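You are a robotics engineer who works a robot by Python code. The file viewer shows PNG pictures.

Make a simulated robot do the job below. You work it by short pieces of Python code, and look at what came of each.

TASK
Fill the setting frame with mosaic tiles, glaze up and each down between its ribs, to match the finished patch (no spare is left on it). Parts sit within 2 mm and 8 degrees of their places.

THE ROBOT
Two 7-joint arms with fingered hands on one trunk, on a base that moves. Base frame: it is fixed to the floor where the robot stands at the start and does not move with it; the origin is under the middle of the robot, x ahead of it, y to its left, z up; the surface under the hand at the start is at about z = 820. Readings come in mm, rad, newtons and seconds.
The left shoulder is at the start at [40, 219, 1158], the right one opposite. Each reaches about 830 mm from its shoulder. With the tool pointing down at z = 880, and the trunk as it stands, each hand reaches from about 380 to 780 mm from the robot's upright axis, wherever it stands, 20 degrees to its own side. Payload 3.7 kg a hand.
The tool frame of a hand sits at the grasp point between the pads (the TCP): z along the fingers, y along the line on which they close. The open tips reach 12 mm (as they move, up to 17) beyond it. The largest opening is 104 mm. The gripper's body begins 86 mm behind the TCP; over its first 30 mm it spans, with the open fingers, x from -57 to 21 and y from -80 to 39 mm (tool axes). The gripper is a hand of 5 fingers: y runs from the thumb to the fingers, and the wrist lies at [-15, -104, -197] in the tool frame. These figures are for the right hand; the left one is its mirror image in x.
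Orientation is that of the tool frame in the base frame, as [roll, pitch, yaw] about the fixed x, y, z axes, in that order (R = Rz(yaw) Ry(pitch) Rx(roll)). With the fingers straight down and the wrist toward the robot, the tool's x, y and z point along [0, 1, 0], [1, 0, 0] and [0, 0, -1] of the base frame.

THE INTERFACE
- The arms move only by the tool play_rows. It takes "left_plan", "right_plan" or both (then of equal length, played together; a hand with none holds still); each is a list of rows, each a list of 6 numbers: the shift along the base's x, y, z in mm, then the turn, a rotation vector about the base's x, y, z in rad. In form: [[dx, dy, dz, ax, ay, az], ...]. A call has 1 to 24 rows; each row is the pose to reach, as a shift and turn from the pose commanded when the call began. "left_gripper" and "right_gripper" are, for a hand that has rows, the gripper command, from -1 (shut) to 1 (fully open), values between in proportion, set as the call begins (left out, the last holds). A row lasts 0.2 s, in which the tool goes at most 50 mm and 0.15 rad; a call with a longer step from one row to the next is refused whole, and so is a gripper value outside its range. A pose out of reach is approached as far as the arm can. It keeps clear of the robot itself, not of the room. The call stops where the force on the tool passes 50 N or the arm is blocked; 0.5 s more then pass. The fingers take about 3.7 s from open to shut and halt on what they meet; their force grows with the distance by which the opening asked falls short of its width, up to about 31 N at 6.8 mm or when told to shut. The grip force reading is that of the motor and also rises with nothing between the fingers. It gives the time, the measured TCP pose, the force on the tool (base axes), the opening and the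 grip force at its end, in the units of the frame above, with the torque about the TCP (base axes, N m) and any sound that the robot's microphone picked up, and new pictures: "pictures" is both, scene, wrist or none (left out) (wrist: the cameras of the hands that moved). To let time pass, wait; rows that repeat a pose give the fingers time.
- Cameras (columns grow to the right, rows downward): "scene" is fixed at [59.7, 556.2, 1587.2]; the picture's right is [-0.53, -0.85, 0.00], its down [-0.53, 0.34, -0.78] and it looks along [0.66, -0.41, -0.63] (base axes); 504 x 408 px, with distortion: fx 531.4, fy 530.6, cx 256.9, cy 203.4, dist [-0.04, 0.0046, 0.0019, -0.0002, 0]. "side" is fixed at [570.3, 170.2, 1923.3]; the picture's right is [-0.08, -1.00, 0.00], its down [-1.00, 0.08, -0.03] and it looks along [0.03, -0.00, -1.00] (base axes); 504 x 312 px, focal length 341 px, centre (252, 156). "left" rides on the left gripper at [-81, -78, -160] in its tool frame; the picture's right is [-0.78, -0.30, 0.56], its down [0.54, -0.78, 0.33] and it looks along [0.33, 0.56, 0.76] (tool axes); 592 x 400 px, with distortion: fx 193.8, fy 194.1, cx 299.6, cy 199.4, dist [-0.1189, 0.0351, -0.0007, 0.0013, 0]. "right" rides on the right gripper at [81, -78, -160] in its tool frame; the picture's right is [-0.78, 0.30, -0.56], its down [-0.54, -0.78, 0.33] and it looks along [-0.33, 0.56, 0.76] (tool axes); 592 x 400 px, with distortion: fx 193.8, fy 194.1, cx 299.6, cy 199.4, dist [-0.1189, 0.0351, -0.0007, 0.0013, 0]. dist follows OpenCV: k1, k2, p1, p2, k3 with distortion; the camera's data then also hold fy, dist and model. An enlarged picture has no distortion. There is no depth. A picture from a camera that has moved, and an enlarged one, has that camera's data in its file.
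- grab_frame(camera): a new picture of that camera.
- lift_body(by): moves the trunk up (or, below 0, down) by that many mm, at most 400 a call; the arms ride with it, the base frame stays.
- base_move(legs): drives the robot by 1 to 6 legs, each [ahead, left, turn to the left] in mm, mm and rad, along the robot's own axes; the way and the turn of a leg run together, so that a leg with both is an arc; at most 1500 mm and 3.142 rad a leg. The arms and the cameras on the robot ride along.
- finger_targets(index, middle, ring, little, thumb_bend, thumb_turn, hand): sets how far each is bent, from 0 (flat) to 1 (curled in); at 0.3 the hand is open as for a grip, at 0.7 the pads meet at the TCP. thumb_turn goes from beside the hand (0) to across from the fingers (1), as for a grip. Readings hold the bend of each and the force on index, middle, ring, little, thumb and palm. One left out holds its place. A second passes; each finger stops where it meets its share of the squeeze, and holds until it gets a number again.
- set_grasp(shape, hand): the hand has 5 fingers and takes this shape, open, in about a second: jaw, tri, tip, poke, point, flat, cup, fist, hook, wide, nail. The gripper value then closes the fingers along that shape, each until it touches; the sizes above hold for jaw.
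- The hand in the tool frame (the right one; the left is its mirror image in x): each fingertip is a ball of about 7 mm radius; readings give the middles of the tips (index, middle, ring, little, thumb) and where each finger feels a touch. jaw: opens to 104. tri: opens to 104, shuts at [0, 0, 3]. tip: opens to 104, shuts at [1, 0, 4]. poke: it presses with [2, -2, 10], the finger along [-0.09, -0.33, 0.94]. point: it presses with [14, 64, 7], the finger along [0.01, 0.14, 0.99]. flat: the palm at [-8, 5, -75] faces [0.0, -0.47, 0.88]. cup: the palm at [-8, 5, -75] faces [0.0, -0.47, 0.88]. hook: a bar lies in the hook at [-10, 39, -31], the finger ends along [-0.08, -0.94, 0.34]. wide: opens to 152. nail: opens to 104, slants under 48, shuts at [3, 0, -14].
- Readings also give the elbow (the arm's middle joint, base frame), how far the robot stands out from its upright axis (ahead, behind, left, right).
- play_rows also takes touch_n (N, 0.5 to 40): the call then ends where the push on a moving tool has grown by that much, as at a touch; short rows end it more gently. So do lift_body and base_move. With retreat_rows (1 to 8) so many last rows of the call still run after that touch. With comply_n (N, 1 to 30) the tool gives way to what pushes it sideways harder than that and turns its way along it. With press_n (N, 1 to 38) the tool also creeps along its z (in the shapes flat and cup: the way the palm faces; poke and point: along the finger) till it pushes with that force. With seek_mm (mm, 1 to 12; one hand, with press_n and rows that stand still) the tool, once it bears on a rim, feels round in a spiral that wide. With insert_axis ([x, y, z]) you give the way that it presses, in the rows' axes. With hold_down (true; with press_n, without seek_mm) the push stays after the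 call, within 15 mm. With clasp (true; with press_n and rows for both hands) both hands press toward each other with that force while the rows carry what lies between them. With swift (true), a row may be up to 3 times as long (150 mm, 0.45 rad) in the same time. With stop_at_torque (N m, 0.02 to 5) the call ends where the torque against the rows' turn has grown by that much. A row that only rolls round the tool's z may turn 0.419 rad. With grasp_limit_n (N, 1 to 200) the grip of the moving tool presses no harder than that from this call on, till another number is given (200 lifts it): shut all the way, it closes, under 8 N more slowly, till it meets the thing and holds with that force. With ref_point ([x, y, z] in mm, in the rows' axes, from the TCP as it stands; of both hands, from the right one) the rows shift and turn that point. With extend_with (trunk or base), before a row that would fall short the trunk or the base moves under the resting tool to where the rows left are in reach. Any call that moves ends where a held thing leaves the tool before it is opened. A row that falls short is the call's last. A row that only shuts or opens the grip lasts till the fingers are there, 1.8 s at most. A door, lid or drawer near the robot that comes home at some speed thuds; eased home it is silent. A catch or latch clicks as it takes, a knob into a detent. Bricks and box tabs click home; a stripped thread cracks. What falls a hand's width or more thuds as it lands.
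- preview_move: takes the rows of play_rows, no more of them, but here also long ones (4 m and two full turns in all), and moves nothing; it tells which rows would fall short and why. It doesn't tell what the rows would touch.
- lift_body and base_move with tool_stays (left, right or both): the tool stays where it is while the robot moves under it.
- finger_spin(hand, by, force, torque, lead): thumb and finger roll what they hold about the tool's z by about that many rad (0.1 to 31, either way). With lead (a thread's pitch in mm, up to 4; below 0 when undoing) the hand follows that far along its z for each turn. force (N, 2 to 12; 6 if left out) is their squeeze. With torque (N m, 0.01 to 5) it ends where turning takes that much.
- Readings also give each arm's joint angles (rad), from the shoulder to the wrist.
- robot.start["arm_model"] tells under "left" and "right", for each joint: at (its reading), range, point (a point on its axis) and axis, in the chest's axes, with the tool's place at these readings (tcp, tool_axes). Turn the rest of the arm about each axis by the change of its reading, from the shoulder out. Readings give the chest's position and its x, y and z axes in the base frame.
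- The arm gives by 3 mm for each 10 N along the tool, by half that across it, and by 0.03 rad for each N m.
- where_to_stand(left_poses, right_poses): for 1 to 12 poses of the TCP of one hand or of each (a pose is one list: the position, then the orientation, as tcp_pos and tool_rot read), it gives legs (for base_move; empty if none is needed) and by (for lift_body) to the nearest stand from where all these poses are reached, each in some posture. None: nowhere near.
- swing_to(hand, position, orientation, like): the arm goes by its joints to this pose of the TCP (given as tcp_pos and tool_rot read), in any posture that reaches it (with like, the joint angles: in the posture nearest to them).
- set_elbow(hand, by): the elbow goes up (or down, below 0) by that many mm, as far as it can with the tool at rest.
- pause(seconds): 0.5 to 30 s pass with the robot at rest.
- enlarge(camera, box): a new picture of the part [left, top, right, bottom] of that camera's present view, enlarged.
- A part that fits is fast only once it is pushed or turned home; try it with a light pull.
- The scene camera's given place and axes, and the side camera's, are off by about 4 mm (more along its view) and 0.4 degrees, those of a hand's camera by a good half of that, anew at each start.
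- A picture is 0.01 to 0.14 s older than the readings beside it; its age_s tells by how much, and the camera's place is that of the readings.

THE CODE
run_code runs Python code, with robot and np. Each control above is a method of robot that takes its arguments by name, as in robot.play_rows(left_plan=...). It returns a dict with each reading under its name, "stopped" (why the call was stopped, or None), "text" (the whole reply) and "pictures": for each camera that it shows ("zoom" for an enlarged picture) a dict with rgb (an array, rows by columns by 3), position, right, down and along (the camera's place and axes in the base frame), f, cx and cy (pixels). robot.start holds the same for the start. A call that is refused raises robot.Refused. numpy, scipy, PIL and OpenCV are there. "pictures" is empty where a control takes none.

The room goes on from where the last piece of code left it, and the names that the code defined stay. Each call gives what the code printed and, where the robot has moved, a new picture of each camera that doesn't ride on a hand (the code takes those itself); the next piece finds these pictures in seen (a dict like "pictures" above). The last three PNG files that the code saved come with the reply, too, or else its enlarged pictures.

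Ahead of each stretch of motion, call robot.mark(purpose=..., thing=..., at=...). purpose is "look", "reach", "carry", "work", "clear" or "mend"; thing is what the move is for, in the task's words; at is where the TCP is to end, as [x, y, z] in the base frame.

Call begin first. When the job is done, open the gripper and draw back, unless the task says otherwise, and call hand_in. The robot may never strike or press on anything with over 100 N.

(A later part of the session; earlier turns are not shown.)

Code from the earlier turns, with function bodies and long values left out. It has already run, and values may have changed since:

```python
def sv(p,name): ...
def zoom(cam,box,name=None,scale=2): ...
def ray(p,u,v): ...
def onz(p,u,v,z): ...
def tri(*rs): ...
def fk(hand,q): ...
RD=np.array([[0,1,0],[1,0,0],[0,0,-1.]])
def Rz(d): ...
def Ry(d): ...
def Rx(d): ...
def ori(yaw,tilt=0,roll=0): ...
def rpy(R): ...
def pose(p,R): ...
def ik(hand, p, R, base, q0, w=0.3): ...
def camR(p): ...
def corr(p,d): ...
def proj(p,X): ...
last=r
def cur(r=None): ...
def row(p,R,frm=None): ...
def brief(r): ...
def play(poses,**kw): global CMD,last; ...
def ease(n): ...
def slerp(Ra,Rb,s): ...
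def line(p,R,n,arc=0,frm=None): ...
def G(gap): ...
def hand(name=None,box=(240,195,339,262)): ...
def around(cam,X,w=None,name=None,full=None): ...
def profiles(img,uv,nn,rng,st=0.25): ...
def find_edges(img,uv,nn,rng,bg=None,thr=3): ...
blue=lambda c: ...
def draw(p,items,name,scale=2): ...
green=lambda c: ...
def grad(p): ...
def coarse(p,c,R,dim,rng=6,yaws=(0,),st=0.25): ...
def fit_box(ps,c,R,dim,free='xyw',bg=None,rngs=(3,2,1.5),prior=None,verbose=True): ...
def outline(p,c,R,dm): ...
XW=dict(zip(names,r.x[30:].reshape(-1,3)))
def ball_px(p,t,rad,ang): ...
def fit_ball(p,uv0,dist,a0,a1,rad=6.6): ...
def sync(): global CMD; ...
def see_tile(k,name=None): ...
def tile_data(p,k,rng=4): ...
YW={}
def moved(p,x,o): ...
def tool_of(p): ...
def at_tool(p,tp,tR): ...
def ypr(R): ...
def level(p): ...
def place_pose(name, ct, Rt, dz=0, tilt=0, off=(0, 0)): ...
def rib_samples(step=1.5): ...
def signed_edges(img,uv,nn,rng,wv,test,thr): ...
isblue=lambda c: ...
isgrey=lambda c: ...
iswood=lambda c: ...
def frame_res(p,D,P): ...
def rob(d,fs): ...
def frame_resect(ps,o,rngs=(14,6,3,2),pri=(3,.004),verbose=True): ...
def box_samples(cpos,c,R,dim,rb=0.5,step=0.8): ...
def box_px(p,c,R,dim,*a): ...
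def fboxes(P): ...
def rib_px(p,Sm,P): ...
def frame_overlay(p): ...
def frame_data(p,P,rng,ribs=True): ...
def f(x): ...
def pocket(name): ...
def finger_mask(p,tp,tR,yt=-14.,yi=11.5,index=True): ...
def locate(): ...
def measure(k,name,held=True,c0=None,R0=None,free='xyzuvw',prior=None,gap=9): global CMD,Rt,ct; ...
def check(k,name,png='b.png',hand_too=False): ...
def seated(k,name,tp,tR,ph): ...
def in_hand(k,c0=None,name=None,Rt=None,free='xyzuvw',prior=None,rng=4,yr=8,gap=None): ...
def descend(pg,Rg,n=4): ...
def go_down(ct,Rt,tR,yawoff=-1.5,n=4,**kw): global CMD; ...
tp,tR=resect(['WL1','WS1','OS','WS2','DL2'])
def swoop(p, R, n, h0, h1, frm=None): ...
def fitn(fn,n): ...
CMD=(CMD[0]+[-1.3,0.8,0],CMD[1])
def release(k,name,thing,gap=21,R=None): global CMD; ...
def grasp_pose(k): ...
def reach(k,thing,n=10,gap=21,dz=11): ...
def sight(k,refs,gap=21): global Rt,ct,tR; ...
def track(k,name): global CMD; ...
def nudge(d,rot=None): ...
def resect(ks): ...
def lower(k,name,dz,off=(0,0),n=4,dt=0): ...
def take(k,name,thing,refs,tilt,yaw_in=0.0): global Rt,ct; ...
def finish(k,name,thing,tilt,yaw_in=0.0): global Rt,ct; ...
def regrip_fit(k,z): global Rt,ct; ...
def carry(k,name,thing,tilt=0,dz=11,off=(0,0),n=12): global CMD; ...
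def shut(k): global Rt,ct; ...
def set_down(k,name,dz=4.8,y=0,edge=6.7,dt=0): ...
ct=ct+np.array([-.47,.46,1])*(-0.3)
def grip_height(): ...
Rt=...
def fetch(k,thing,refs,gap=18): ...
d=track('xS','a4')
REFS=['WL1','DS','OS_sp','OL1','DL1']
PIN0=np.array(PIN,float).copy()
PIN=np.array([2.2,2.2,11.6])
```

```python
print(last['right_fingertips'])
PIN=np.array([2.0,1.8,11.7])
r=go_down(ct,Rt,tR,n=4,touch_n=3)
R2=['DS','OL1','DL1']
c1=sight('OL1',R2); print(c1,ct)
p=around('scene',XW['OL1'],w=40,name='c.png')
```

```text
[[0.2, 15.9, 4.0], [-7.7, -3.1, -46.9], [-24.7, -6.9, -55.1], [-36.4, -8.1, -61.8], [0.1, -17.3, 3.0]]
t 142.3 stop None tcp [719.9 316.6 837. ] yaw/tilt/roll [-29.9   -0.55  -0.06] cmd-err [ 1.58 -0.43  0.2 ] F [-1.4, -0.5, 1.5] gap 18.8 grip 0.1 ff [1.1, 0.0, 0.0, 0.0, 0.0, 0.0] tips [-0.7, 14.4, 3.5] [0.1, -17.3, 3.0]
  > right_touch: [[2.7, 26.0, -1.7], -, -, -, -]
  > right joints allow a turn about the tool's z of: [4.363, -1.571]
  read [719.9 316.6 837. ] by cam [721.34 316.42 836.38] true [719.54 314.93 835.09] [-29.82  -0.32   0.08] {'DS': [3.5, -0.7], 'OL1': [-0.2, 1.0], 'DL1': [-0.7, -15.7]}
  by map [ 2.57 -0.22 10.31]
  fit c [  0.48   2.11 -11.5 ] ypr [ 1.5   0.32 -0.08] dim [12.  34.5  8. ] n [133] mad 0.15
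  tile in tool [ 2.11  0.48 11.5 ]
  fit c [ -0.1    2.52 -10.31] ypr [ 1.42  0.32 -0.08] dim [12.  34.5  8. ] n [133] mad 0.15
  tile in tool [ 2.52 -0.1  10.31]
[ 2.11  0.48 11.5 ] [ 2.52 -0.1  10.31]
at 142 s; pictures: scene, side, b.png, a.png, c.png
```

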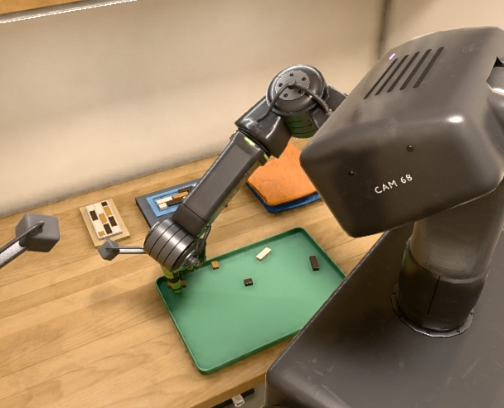

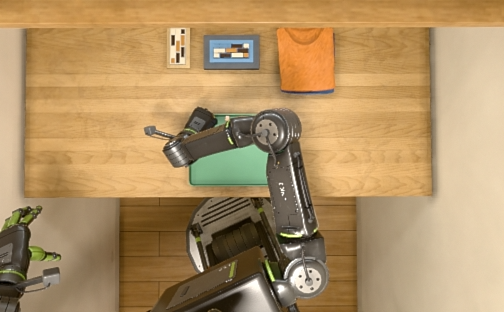

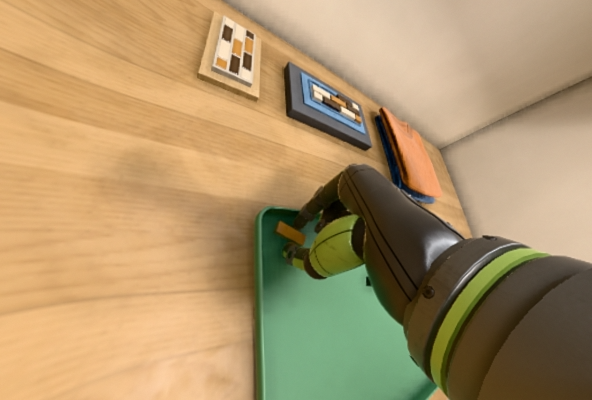

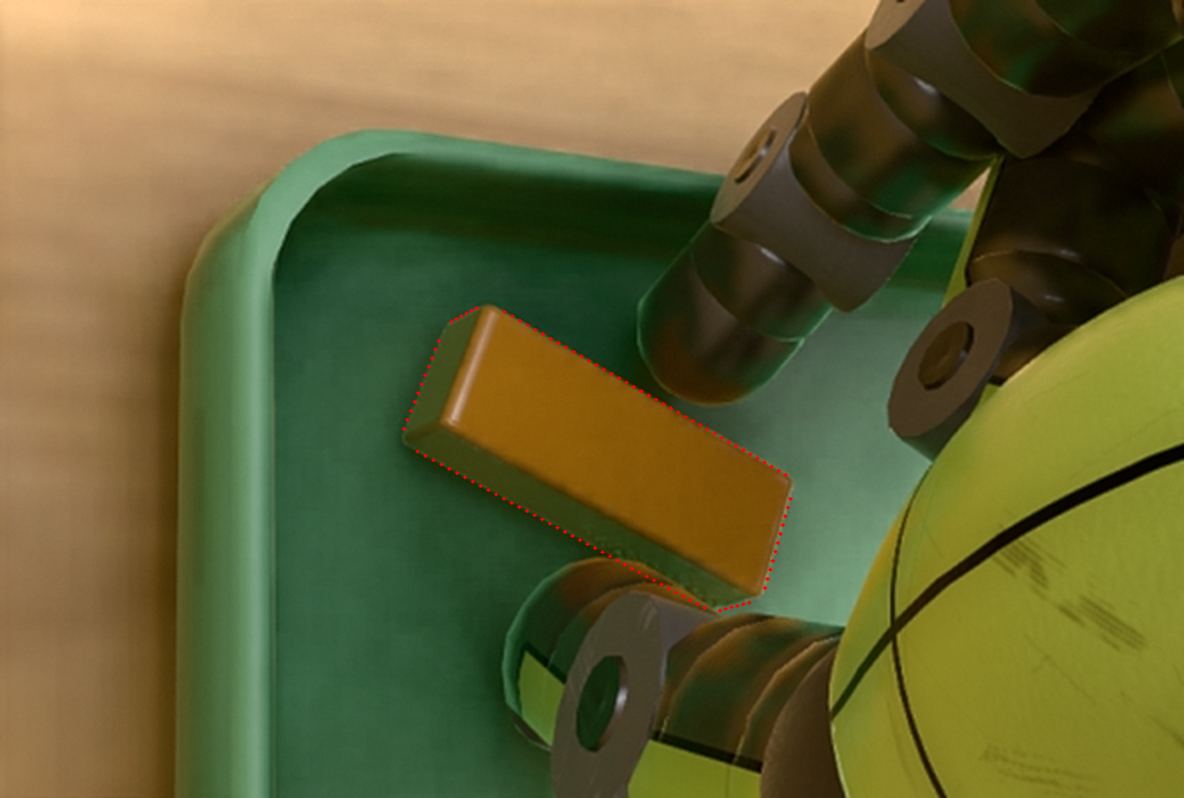

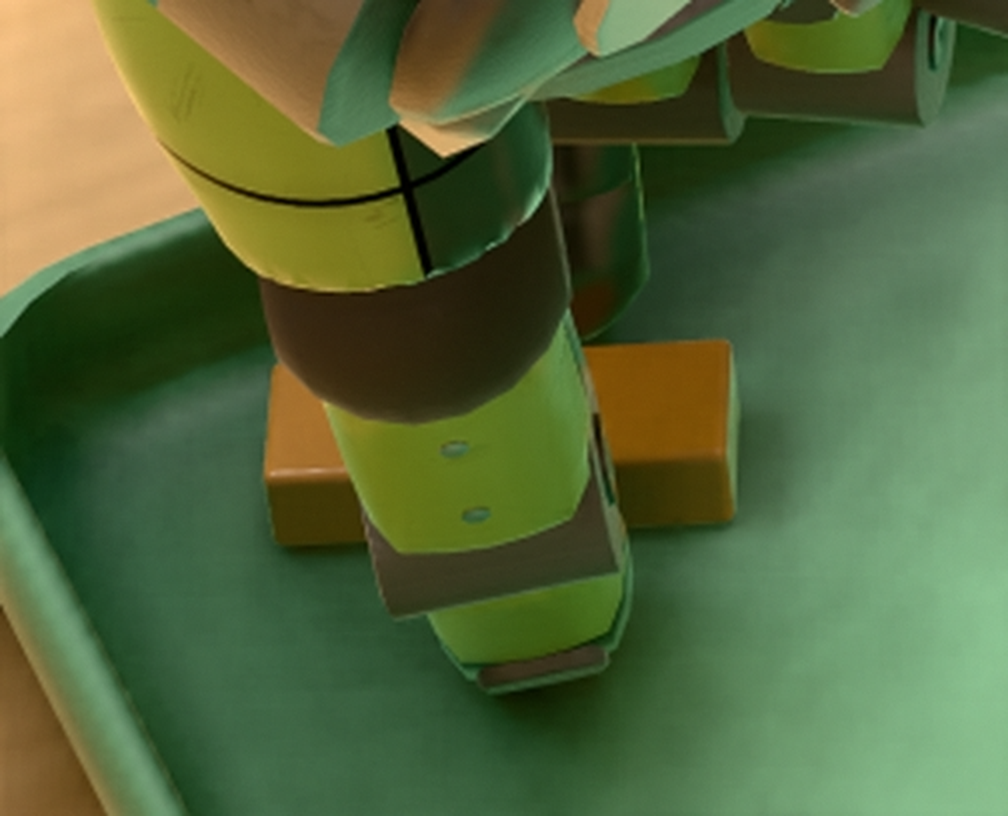

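```python
ct=np.array([2.1,0.5,11.6])
ok=shut('OL1'); print(ok)
try: print('grip height',grip_height())
except Exception as e: print(e)
ph_,Rh_=place_pose('a2',ct,RD.T@Rz(1.0),12,15,(1.9,0))
for p,R in fitn(lambda n:swoop(ph_,Rh_,n,36,12),12): print((p-CMD[0]).round(1), ypr(R))
```

```text
t 143.8 stop None tcp [720.1 316.7 837.2] yaw/tilt/roll [-29.9   -0.49  -0.06] cmd-err [ 1.78 -0.33  0.4 ] F [-0.2, -0.5, 0.6] gap 7.0 grip 2.9 ff [3.4, 0.1, 0.0, 0.1, 3.9, 0.0] tips [1.2, 10.7, 4.7] [0.6, -12.0, 3.2]
  > right_mean force: [-0.19, 0.31, 0.74]
  > right_touch: [[0.8, 6.4, 6.1], -, -, -, [1.2, -6.9, 6.0]]
  > right joints allow a turn about the tool's z of: [4.363, -1.571]
  fit c [ -0.03   1.82 -11.6 ] ypr [ 0.61  0.32 -0.09] dim [12.  34.5  8. ] n [91] mad 0.22
  tile in tool [ 1.82 -0.03 11.6 ]
True
grip height 2.0999999999999996
[0.  0.  4.3] [-29.84  -0.3   -0.  ]
[ 2.5 -1.  14.6] [-29.59  -0.15  -0.04]
[17.9 -7.3 26.9] [-28.04   0.82  -0.24]
[ 44.4 -18.1  37.4] [-25.39   2.48  -0.54]
[ 78.4 -31.9  42. ] [-21.99   4.62  -0.8 ]
[116.3 -47.4  42. ] [-18.2    7.04  -0.95]
[154.7 -63.   42. ] [-14.34   9.48  -0.94]
[190.  -77.4  41.5] [-10.77  11.72  -0.77]
[218.6 -89.   38.7] [-7.85 13.53 -0.53]
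[237.  -96.5  34.9] [-5.95 14.68 -0.33]
[242.  -98.5  31.5] [-5.43 15.   -0.27]
[242.  -98.5  30. ] [-5.43 15.   -0.27]
at 144 s; pictures: scene, side, c.png
```

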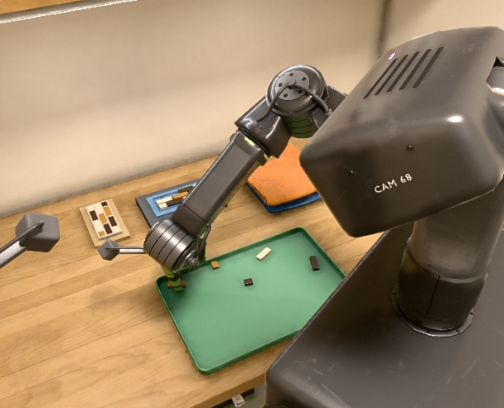

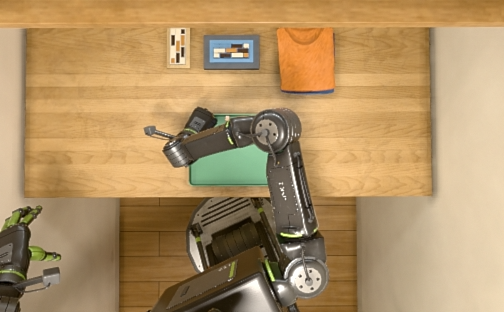

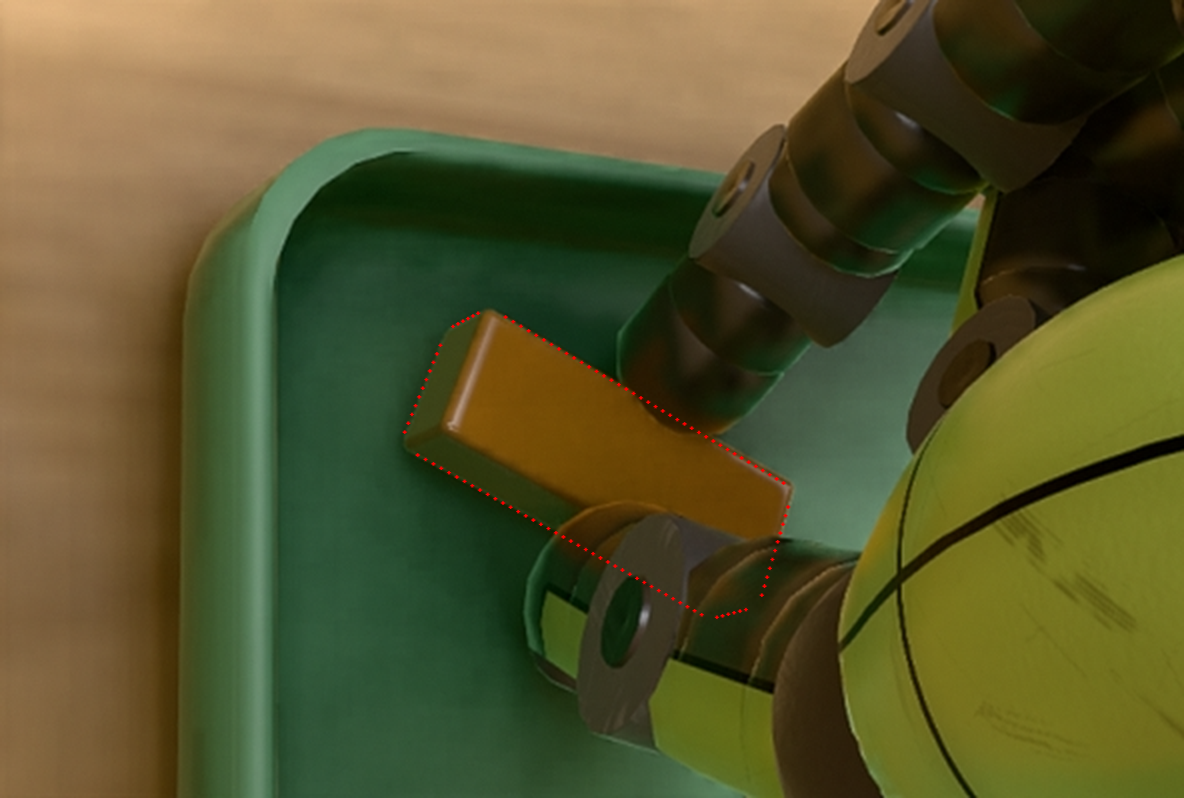

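```python
PIN=PIN0.copy()
Rt=RD.T@Rz(0.5)
carry('OL1','a2','orange long mosaic tile',tilt=15,dz=12,off=(1.0,0),n=13)
```

```text
t 146.7 stop None tcp [961.3 217.3 864. ] yaw/tilt/roll [-5.33 15.05  0.18] cmd-err [ 1.89 -1.26 -2.79] F [0.0, -0.3, -0.1] gap 6.9 grip 2.4 ff [3.0, 0.1, 0.1, 0.0, 2.7, 0.0] tips [1.2, 10.7, 4.7] [0.2, -12.4, 4.3]
  > right_touch: [[0.7, 6.3, 4.8], -, -, -, [0.0, -5.4, 6.6]]
  > right joints allow a turn about the tool's z of: [0.175, -0.349]
  z expected 12.150000000000002
  fit c [  1.18   1.03 -13.93] ypr [ 3.47 -1.89 -0.27] dim [12.  34.5  8. ] n [93] mad 0.18
  tile in tool [ 1.03  1.18 13.93]
  fit c [  0.33   1.64 -12.15] ypr [ 3.21 -2.26 -0.4 ] dim [12.  34.5  8. ] n [94] mad 0.34
  tile in tool [ 1.64  0.33 12.15]
  frame resect [-1.69  0.26  1.65] [0.17 0.04 0.14] [[87, 84, 73], [32, 13, 33]] mad 0.14
  tool [960.47 217.64 864.63] [-5.21 15.18  0.32] | tile vs pocket [ 2.31 -0.91  9.23] ypr [ 2.46 12.88  0.78]
  bottom corners [[6.6, 16.6, 8.2], [7.9, -17.9, 7.8], [-5.1, 16.1, 10.9], [-3.7, -18.4, 10.4]]
at 147 s; pictures: scene, side, c.png, a.png, b.png
```

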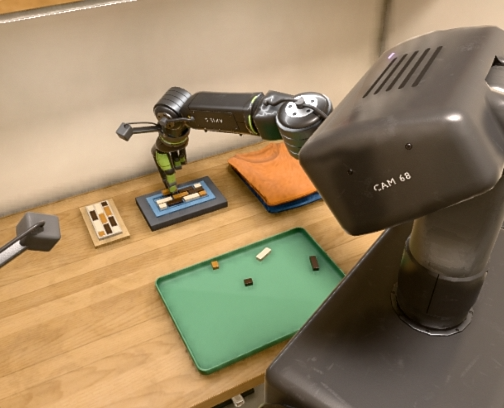

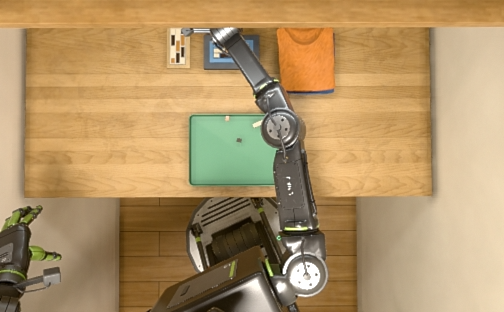

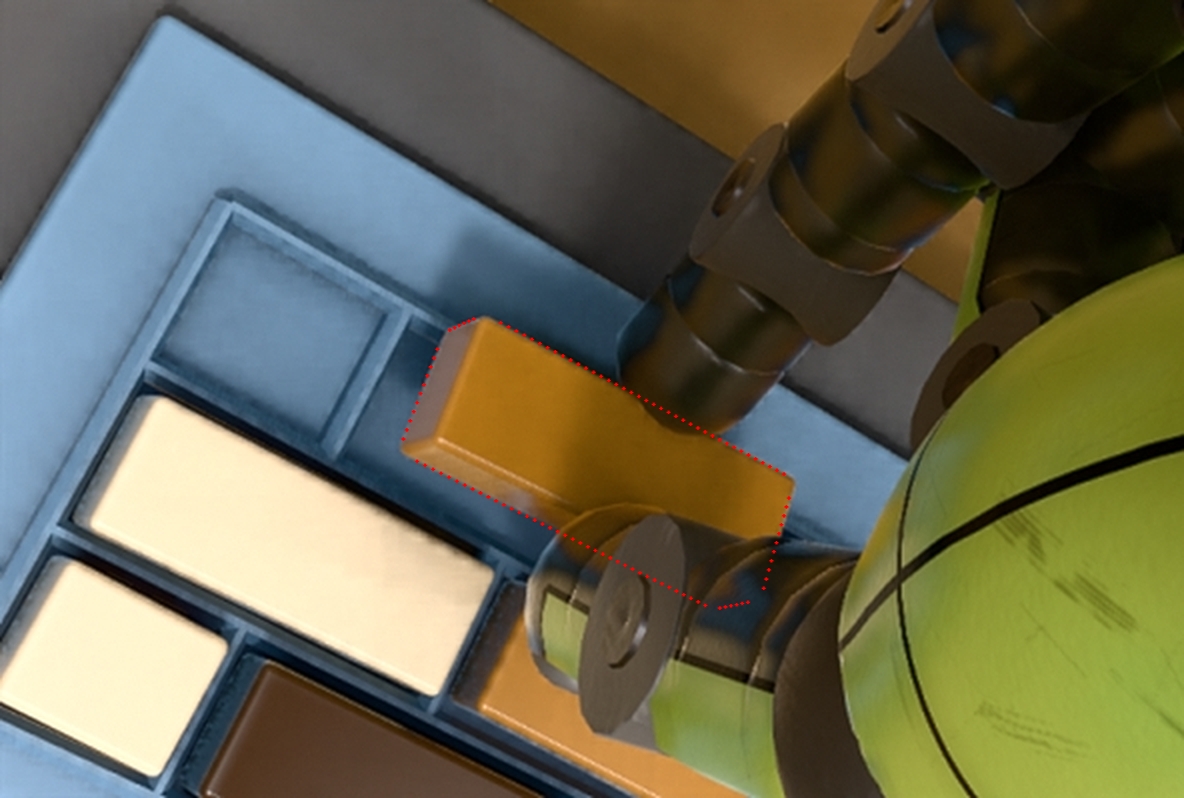

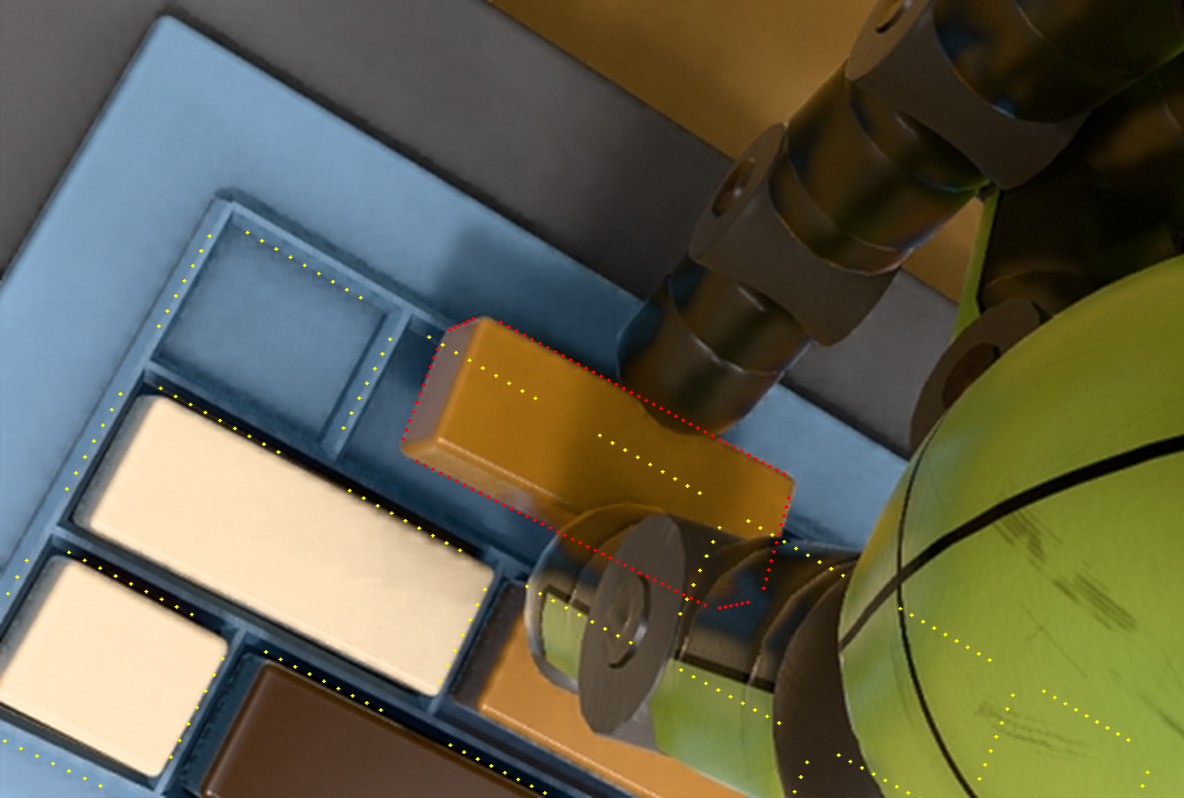

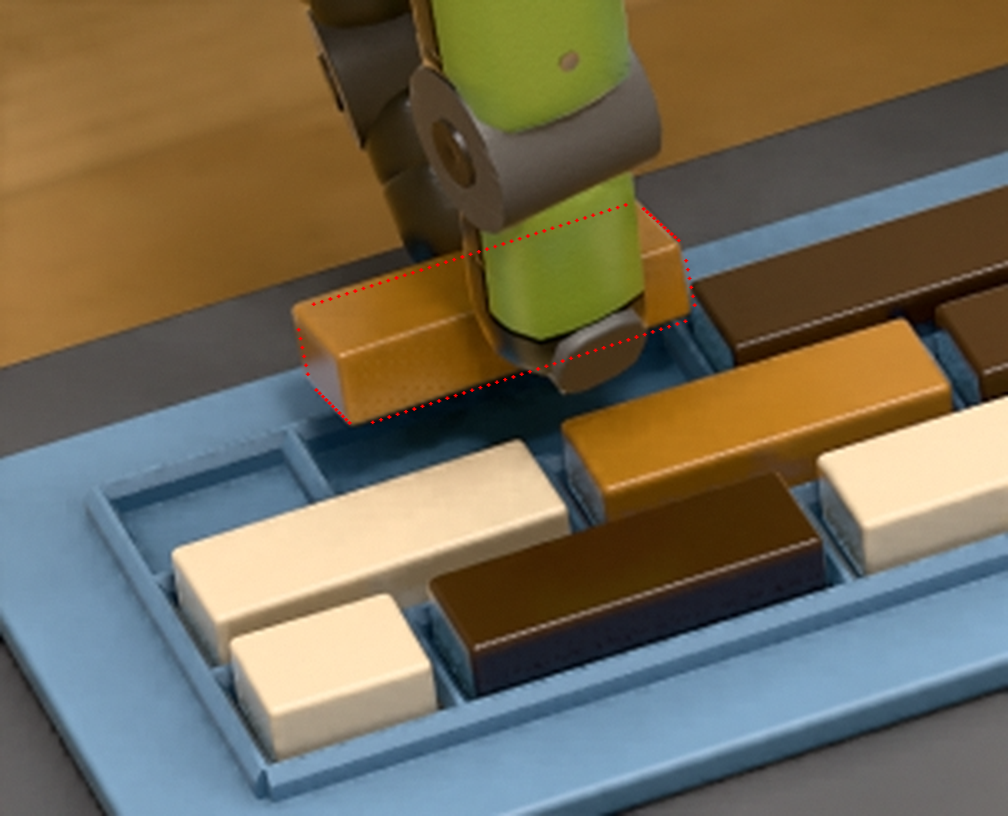

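```python
d=set_down('xL','a2',dz=4.3); print(d)
```

```text
aim x 1.7422828659263132
  move [-0.64  0.91 -4.91]
t 148.6 stop None tcp [960.5 218.8 859.4] yaw/tilt/roll [-7.23 15.04 -0.53] cmd-err [ 0.6   0.2  -0.31] F [-0.4, 0.3, -0.3] gap 7.0 grip 3.4 ff [3.2, 0.0, 0.0, 0.0, 2.9, 0.1] tips [0.8, 11.7, 4.1] [-0.3, -10.6, 2.4]
  > right_touch: [[0.2, 5.6, 4.9], -, -, -, [0.7, -7.0, 7.0]]
  > right joints allow a turn about the tool's z of: [0.175, -0.349]
  frame resect [-0.8   1.27  0.75] [ 0.18 -0.05  0.04] [[84, 80, 68], [27, 11, 33]] mad 0.17
  tool [959.95 219.33 860.18] [-7.24 15.09 -0.36] | tile vs pocket [1.73 0.68 4.76] ypr [ 0.46 12.83  0.1 ]
  bottom corners [[6.6, 18.0, 3.6], [6.8, -16.5, 3.5], [-5.1, 17.9, 6.2], [-4.9, -16.6, 6.2]]
[-0.01  0.68  4.76]
at 149 s; pictures: scene, side, a.png, b.png
```

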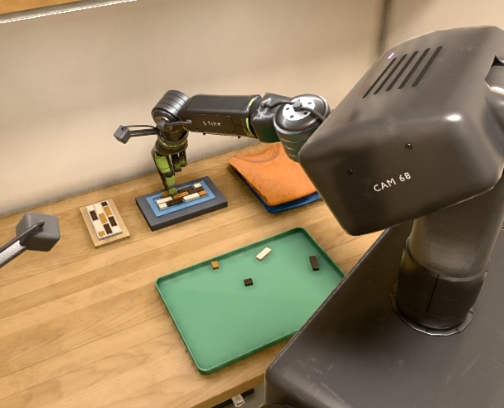

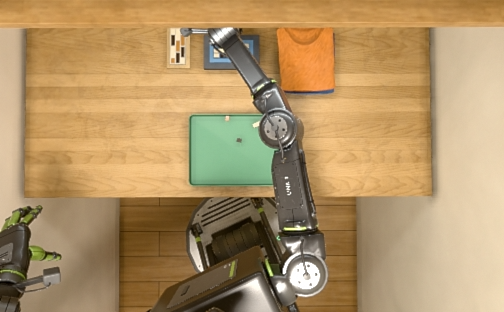

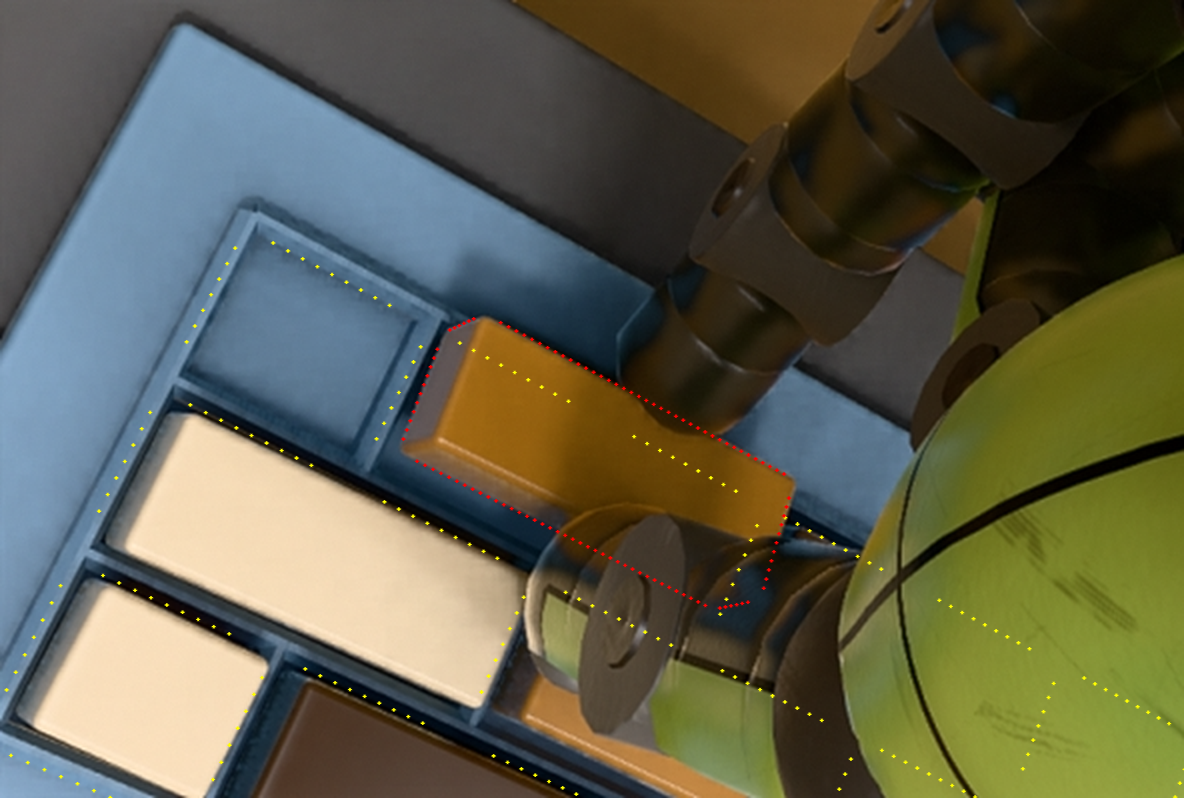

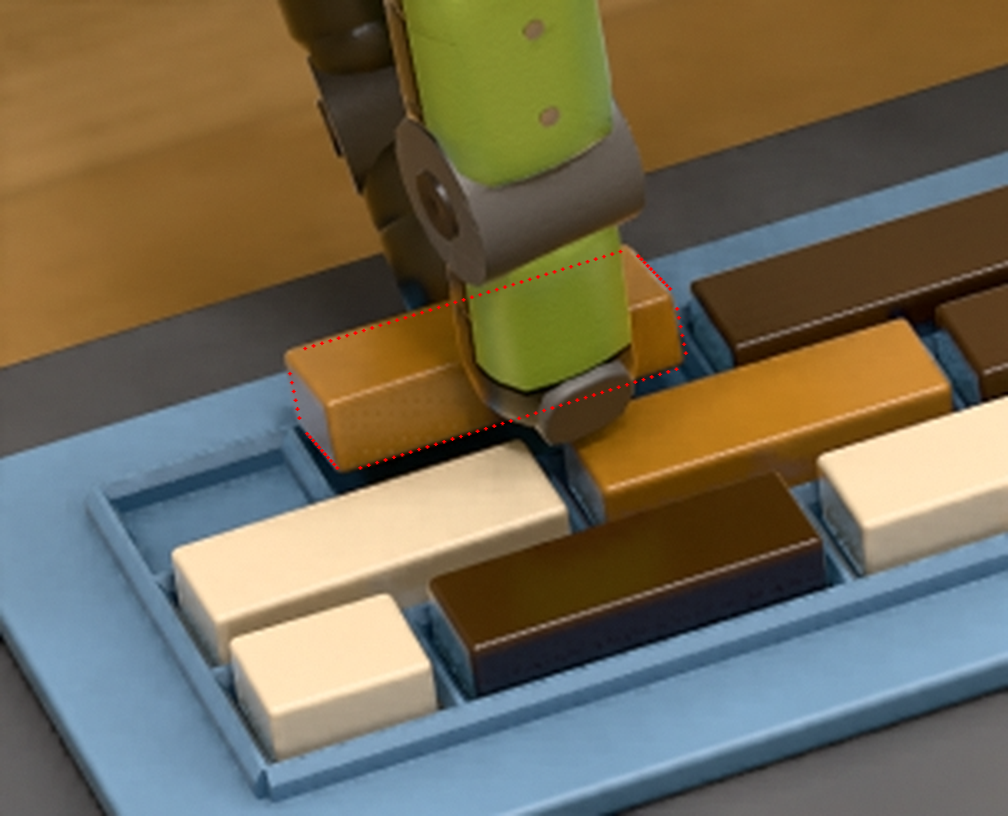

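```python
nudge([-0.2,-0.7,-0.5]); d=track('xL','a2'); print(d)
if abs(d[0]-1.5)<0.65 and abs(d[1])<0.6 and d[2]<5.6:
    release('OL1','a2','orange long mosaic tile',gap=18,R=ori(-10,8))
```

```text
t 149.5 stop None tcp [959.8 217.3 859.6] yaw/tilt/roll [-7.29 15.04 -0.53] cmd-err [ 0.11 -1.34 -0.08] F [0.6, -0.1, -1.1] gap 7.1 grip 3.3 ff [3.2, 0.0, 0.0, 0.0, 2.9, 0.1] tips [0.8, 11.7, 4.1] [-0.3, -10.6, 2.4]
  > right_touch: [[1.0, 7.3, 5.3], -, -, -, [-0.4, -5.1, 5.6]]
  > right joints allow a turn about the tool's z of: [0.175, -0.349]
  frame resect [-1.3   0.73 -0.24] [ 0.15 -0.01  0.18] [[83, 80, 68], [26, 11, 35]] mad 0.18
  tool [959.03 218.52 859.75] [-7.24 15.1  -0.35] | tile vs pocket [ 0.88 -0.19  4.33] ypr [ 0.46 12.84  0.11]
  bottom corners [[5.7, 17.1, 3.1], [6.0, -17.4, 3.1], [-6.0, 17.0, 5.8], [-5.7, -17.5, 5.7]]
[ 0.88 -0.19  4.33]
t 151.6 stop None tcp [959.7 216.7 879.1] yaw/tilt/roll [-9.52  9.72 -0.47] cmd-err [ 0.67 -1.82 -0.65] F [0.4, -0.5, 0.3] gap 15.0 grip 0.0 ff [0.0, 0.0, 0.0, 0.1, 0.0, 0.0] tips [-0.7, 16.0, 5.0] [0.3, -17.4, 3.6]
  > right joints allow a turn about the tool's z of: [0.524, -0.524]
  frame resect [-1.37  0.88  1.06] [ 0.13 -0.1   0.11] [[101, 80, 80], [45, 19, 28]] mad 0.17
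  lift err [-0.9  -0.5  -0.17]
  seated? a2 [-0.16  0.47  0.06] ypr [-0.15  2.62 -0.01]
at 152 s; pictures: scene, side, b.png, c.png, a.png
```

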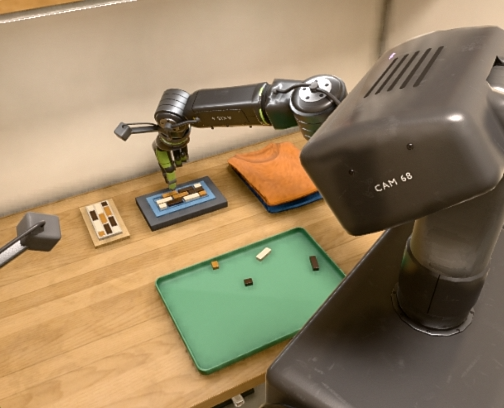

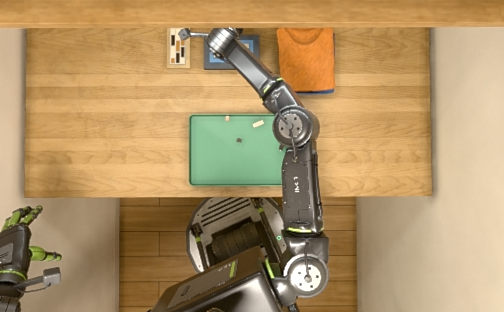

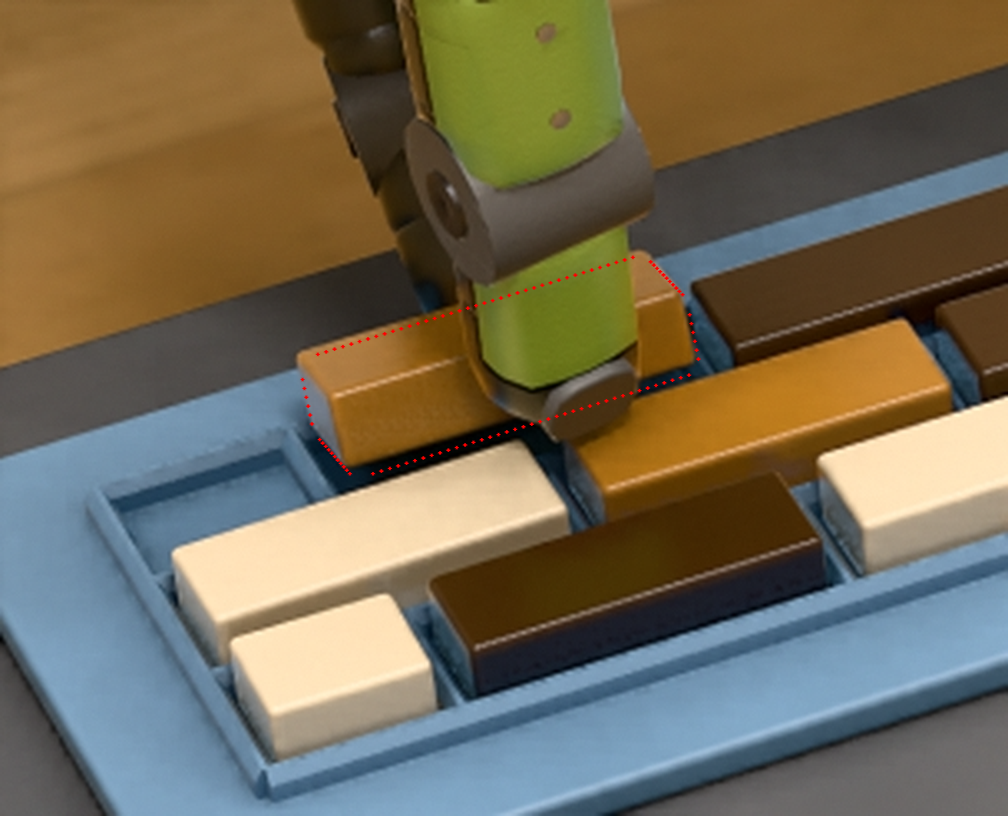

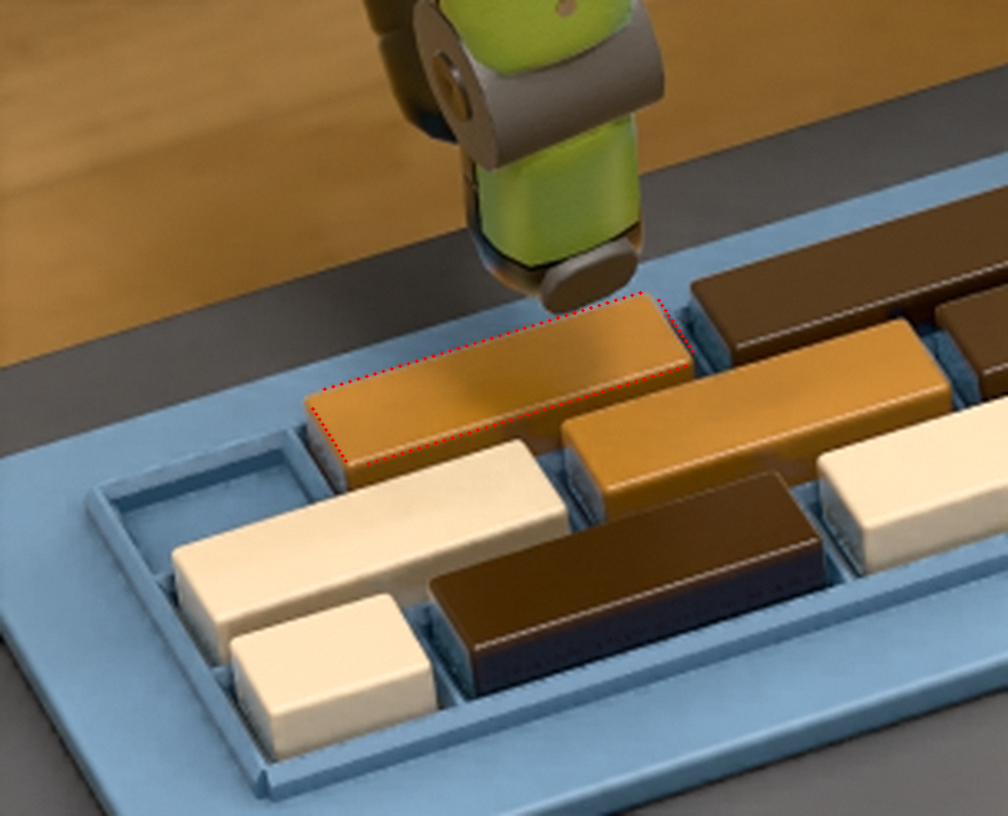

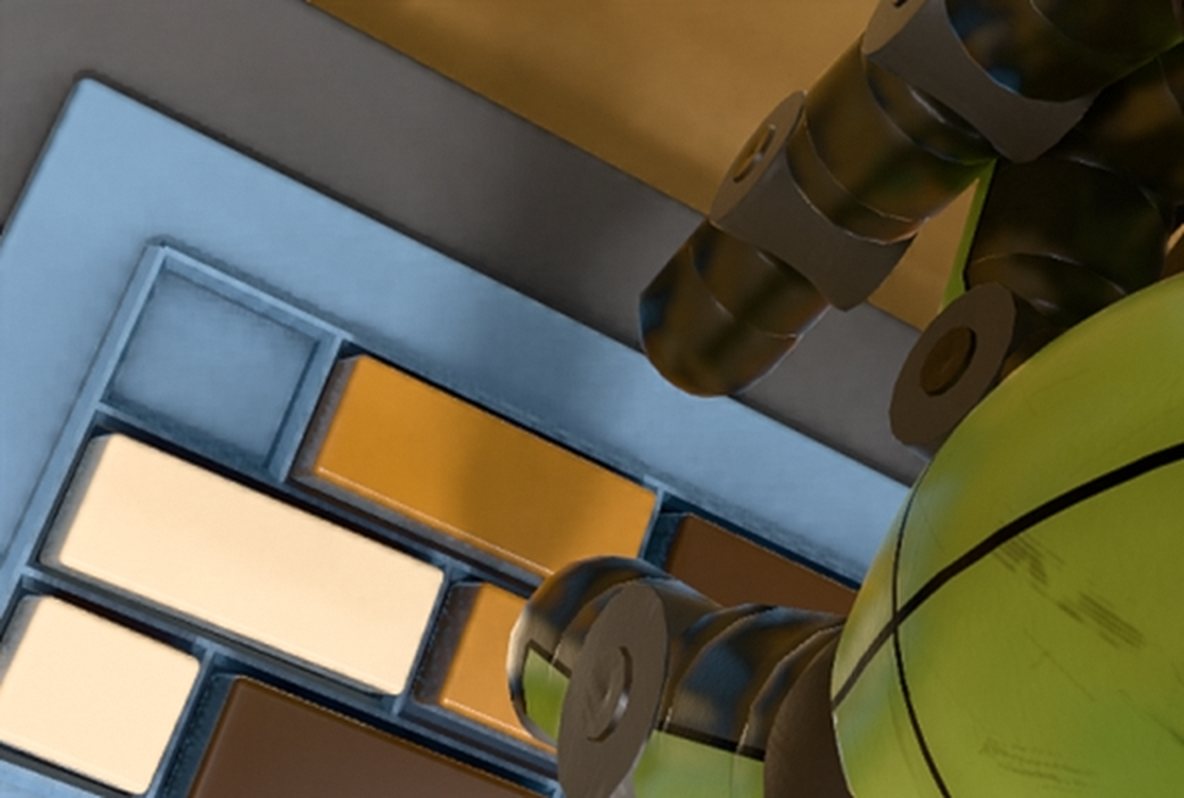

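```python
REFS=['WL1','DS','OS_sp','DL1']
print(YW['DS'],XW['DS'])
p1=around('scene',XW['DS'],w=30,name='a.png'); p2=around('side',XW['DS'],w=20,name='b.png')
```

```text
-14.5 [653.53 201.03 830.02]
at 152 s; pictures: a.png, b.png
```

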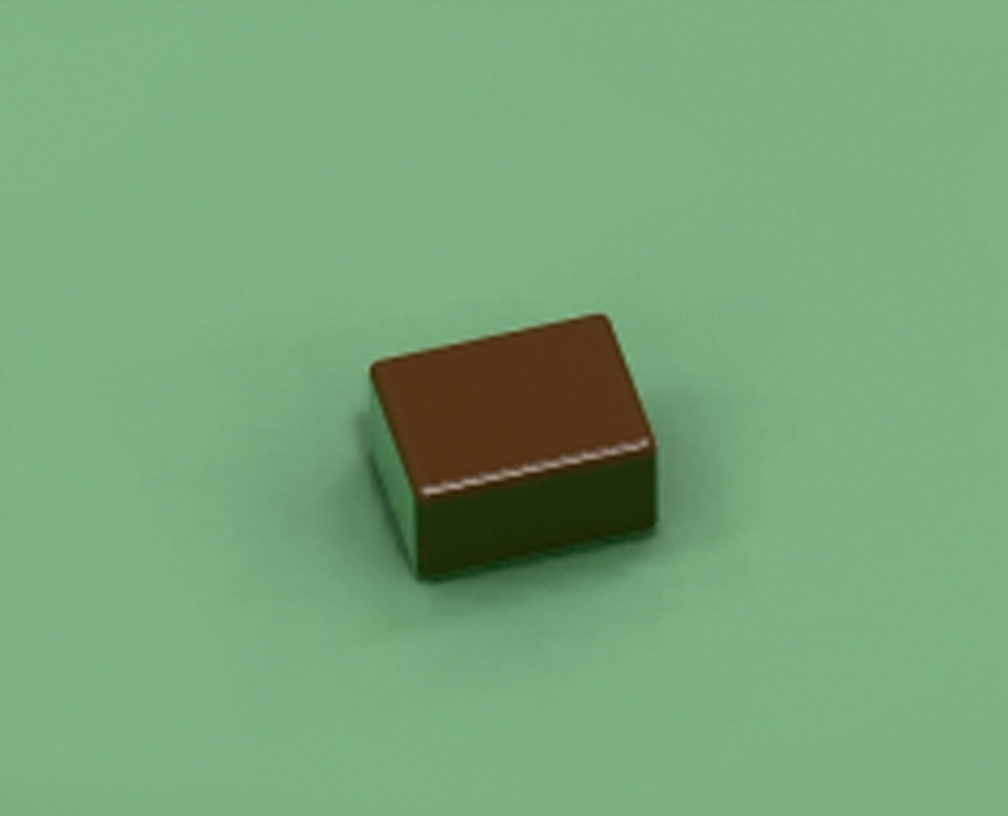

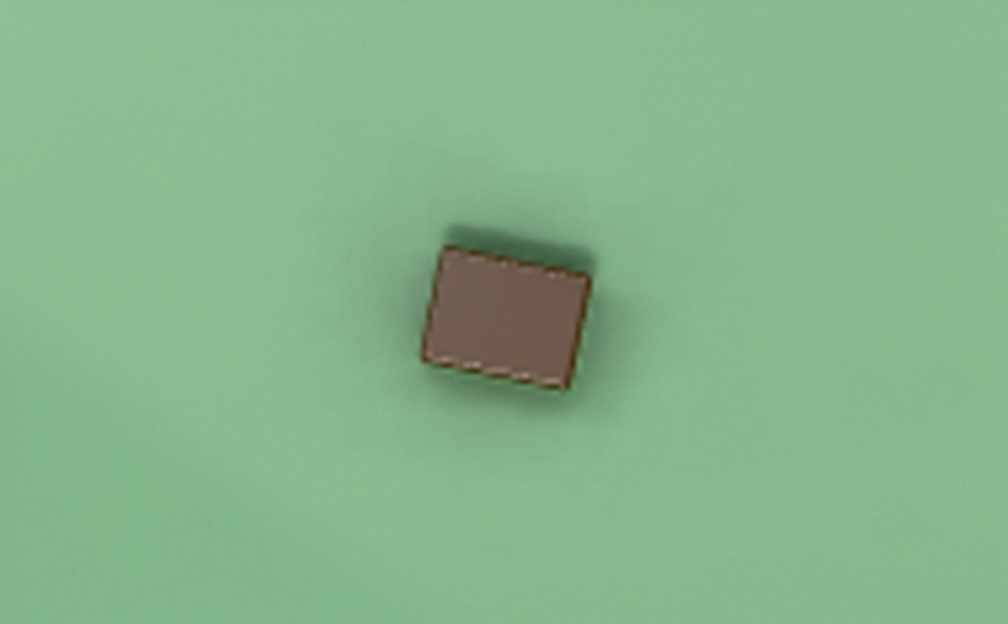

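```python
YW['DS']=-15.5
REFS=['DS','OS_sp']
c1=fetch('DS','dark short mosaic tile',REFS,gap=18); print(c1,ct)
p=around('scene',XW['DS'],w=40,name='c.png')
```

```text
t 154.0 stop None tcp [653.8 201.7 848.9] yaw/tilt/roll [-16.89  -0.44  -0.17] cmd-err [ 0.25  0.37 -0.72] F [0.1, -0.1, 0.0] gap 15.0 grip 0.1 ff [0.1, 0.0, 0.1, 0.0, 0.0, 0.0] tips [-0.7, 16.0, 5.0] [0.3, -17.4, 3.6]
  > right joints allow a turn about the tool's z of: [4.538, -1.396]
  read [653.8 201.7 848.9] by cam [655.03 202.03 850.44] true [654.49 202.44 849.06] [-17.11  -0.31  -0.23] {'DS': [-0.6, -0.0], 'OS_sp': [0.5, 0.1]}
  by map [-2.09 -0.08 24.19]
  fit c [  1.5   -3.11 -27.53] ypr [1.07 0.31 0.24] dim [12.  15.5  8. ] n [61] mad 0.08
  tile in tool [-3.11  1.5  27.53]
  fit c [ -0.09  -1.77 -24.19] ypr [1.19 0.3  0.25] dim [12.  15.5  8. ] n [57] mad 0.15
  tile in tool [-1.77 -0.09 24.19]
[-3.11  1.5  27.53] [-1.77 -0.09 24.19]
at 154 s; pictures: scene, side, b.png, a.png, c.png
```

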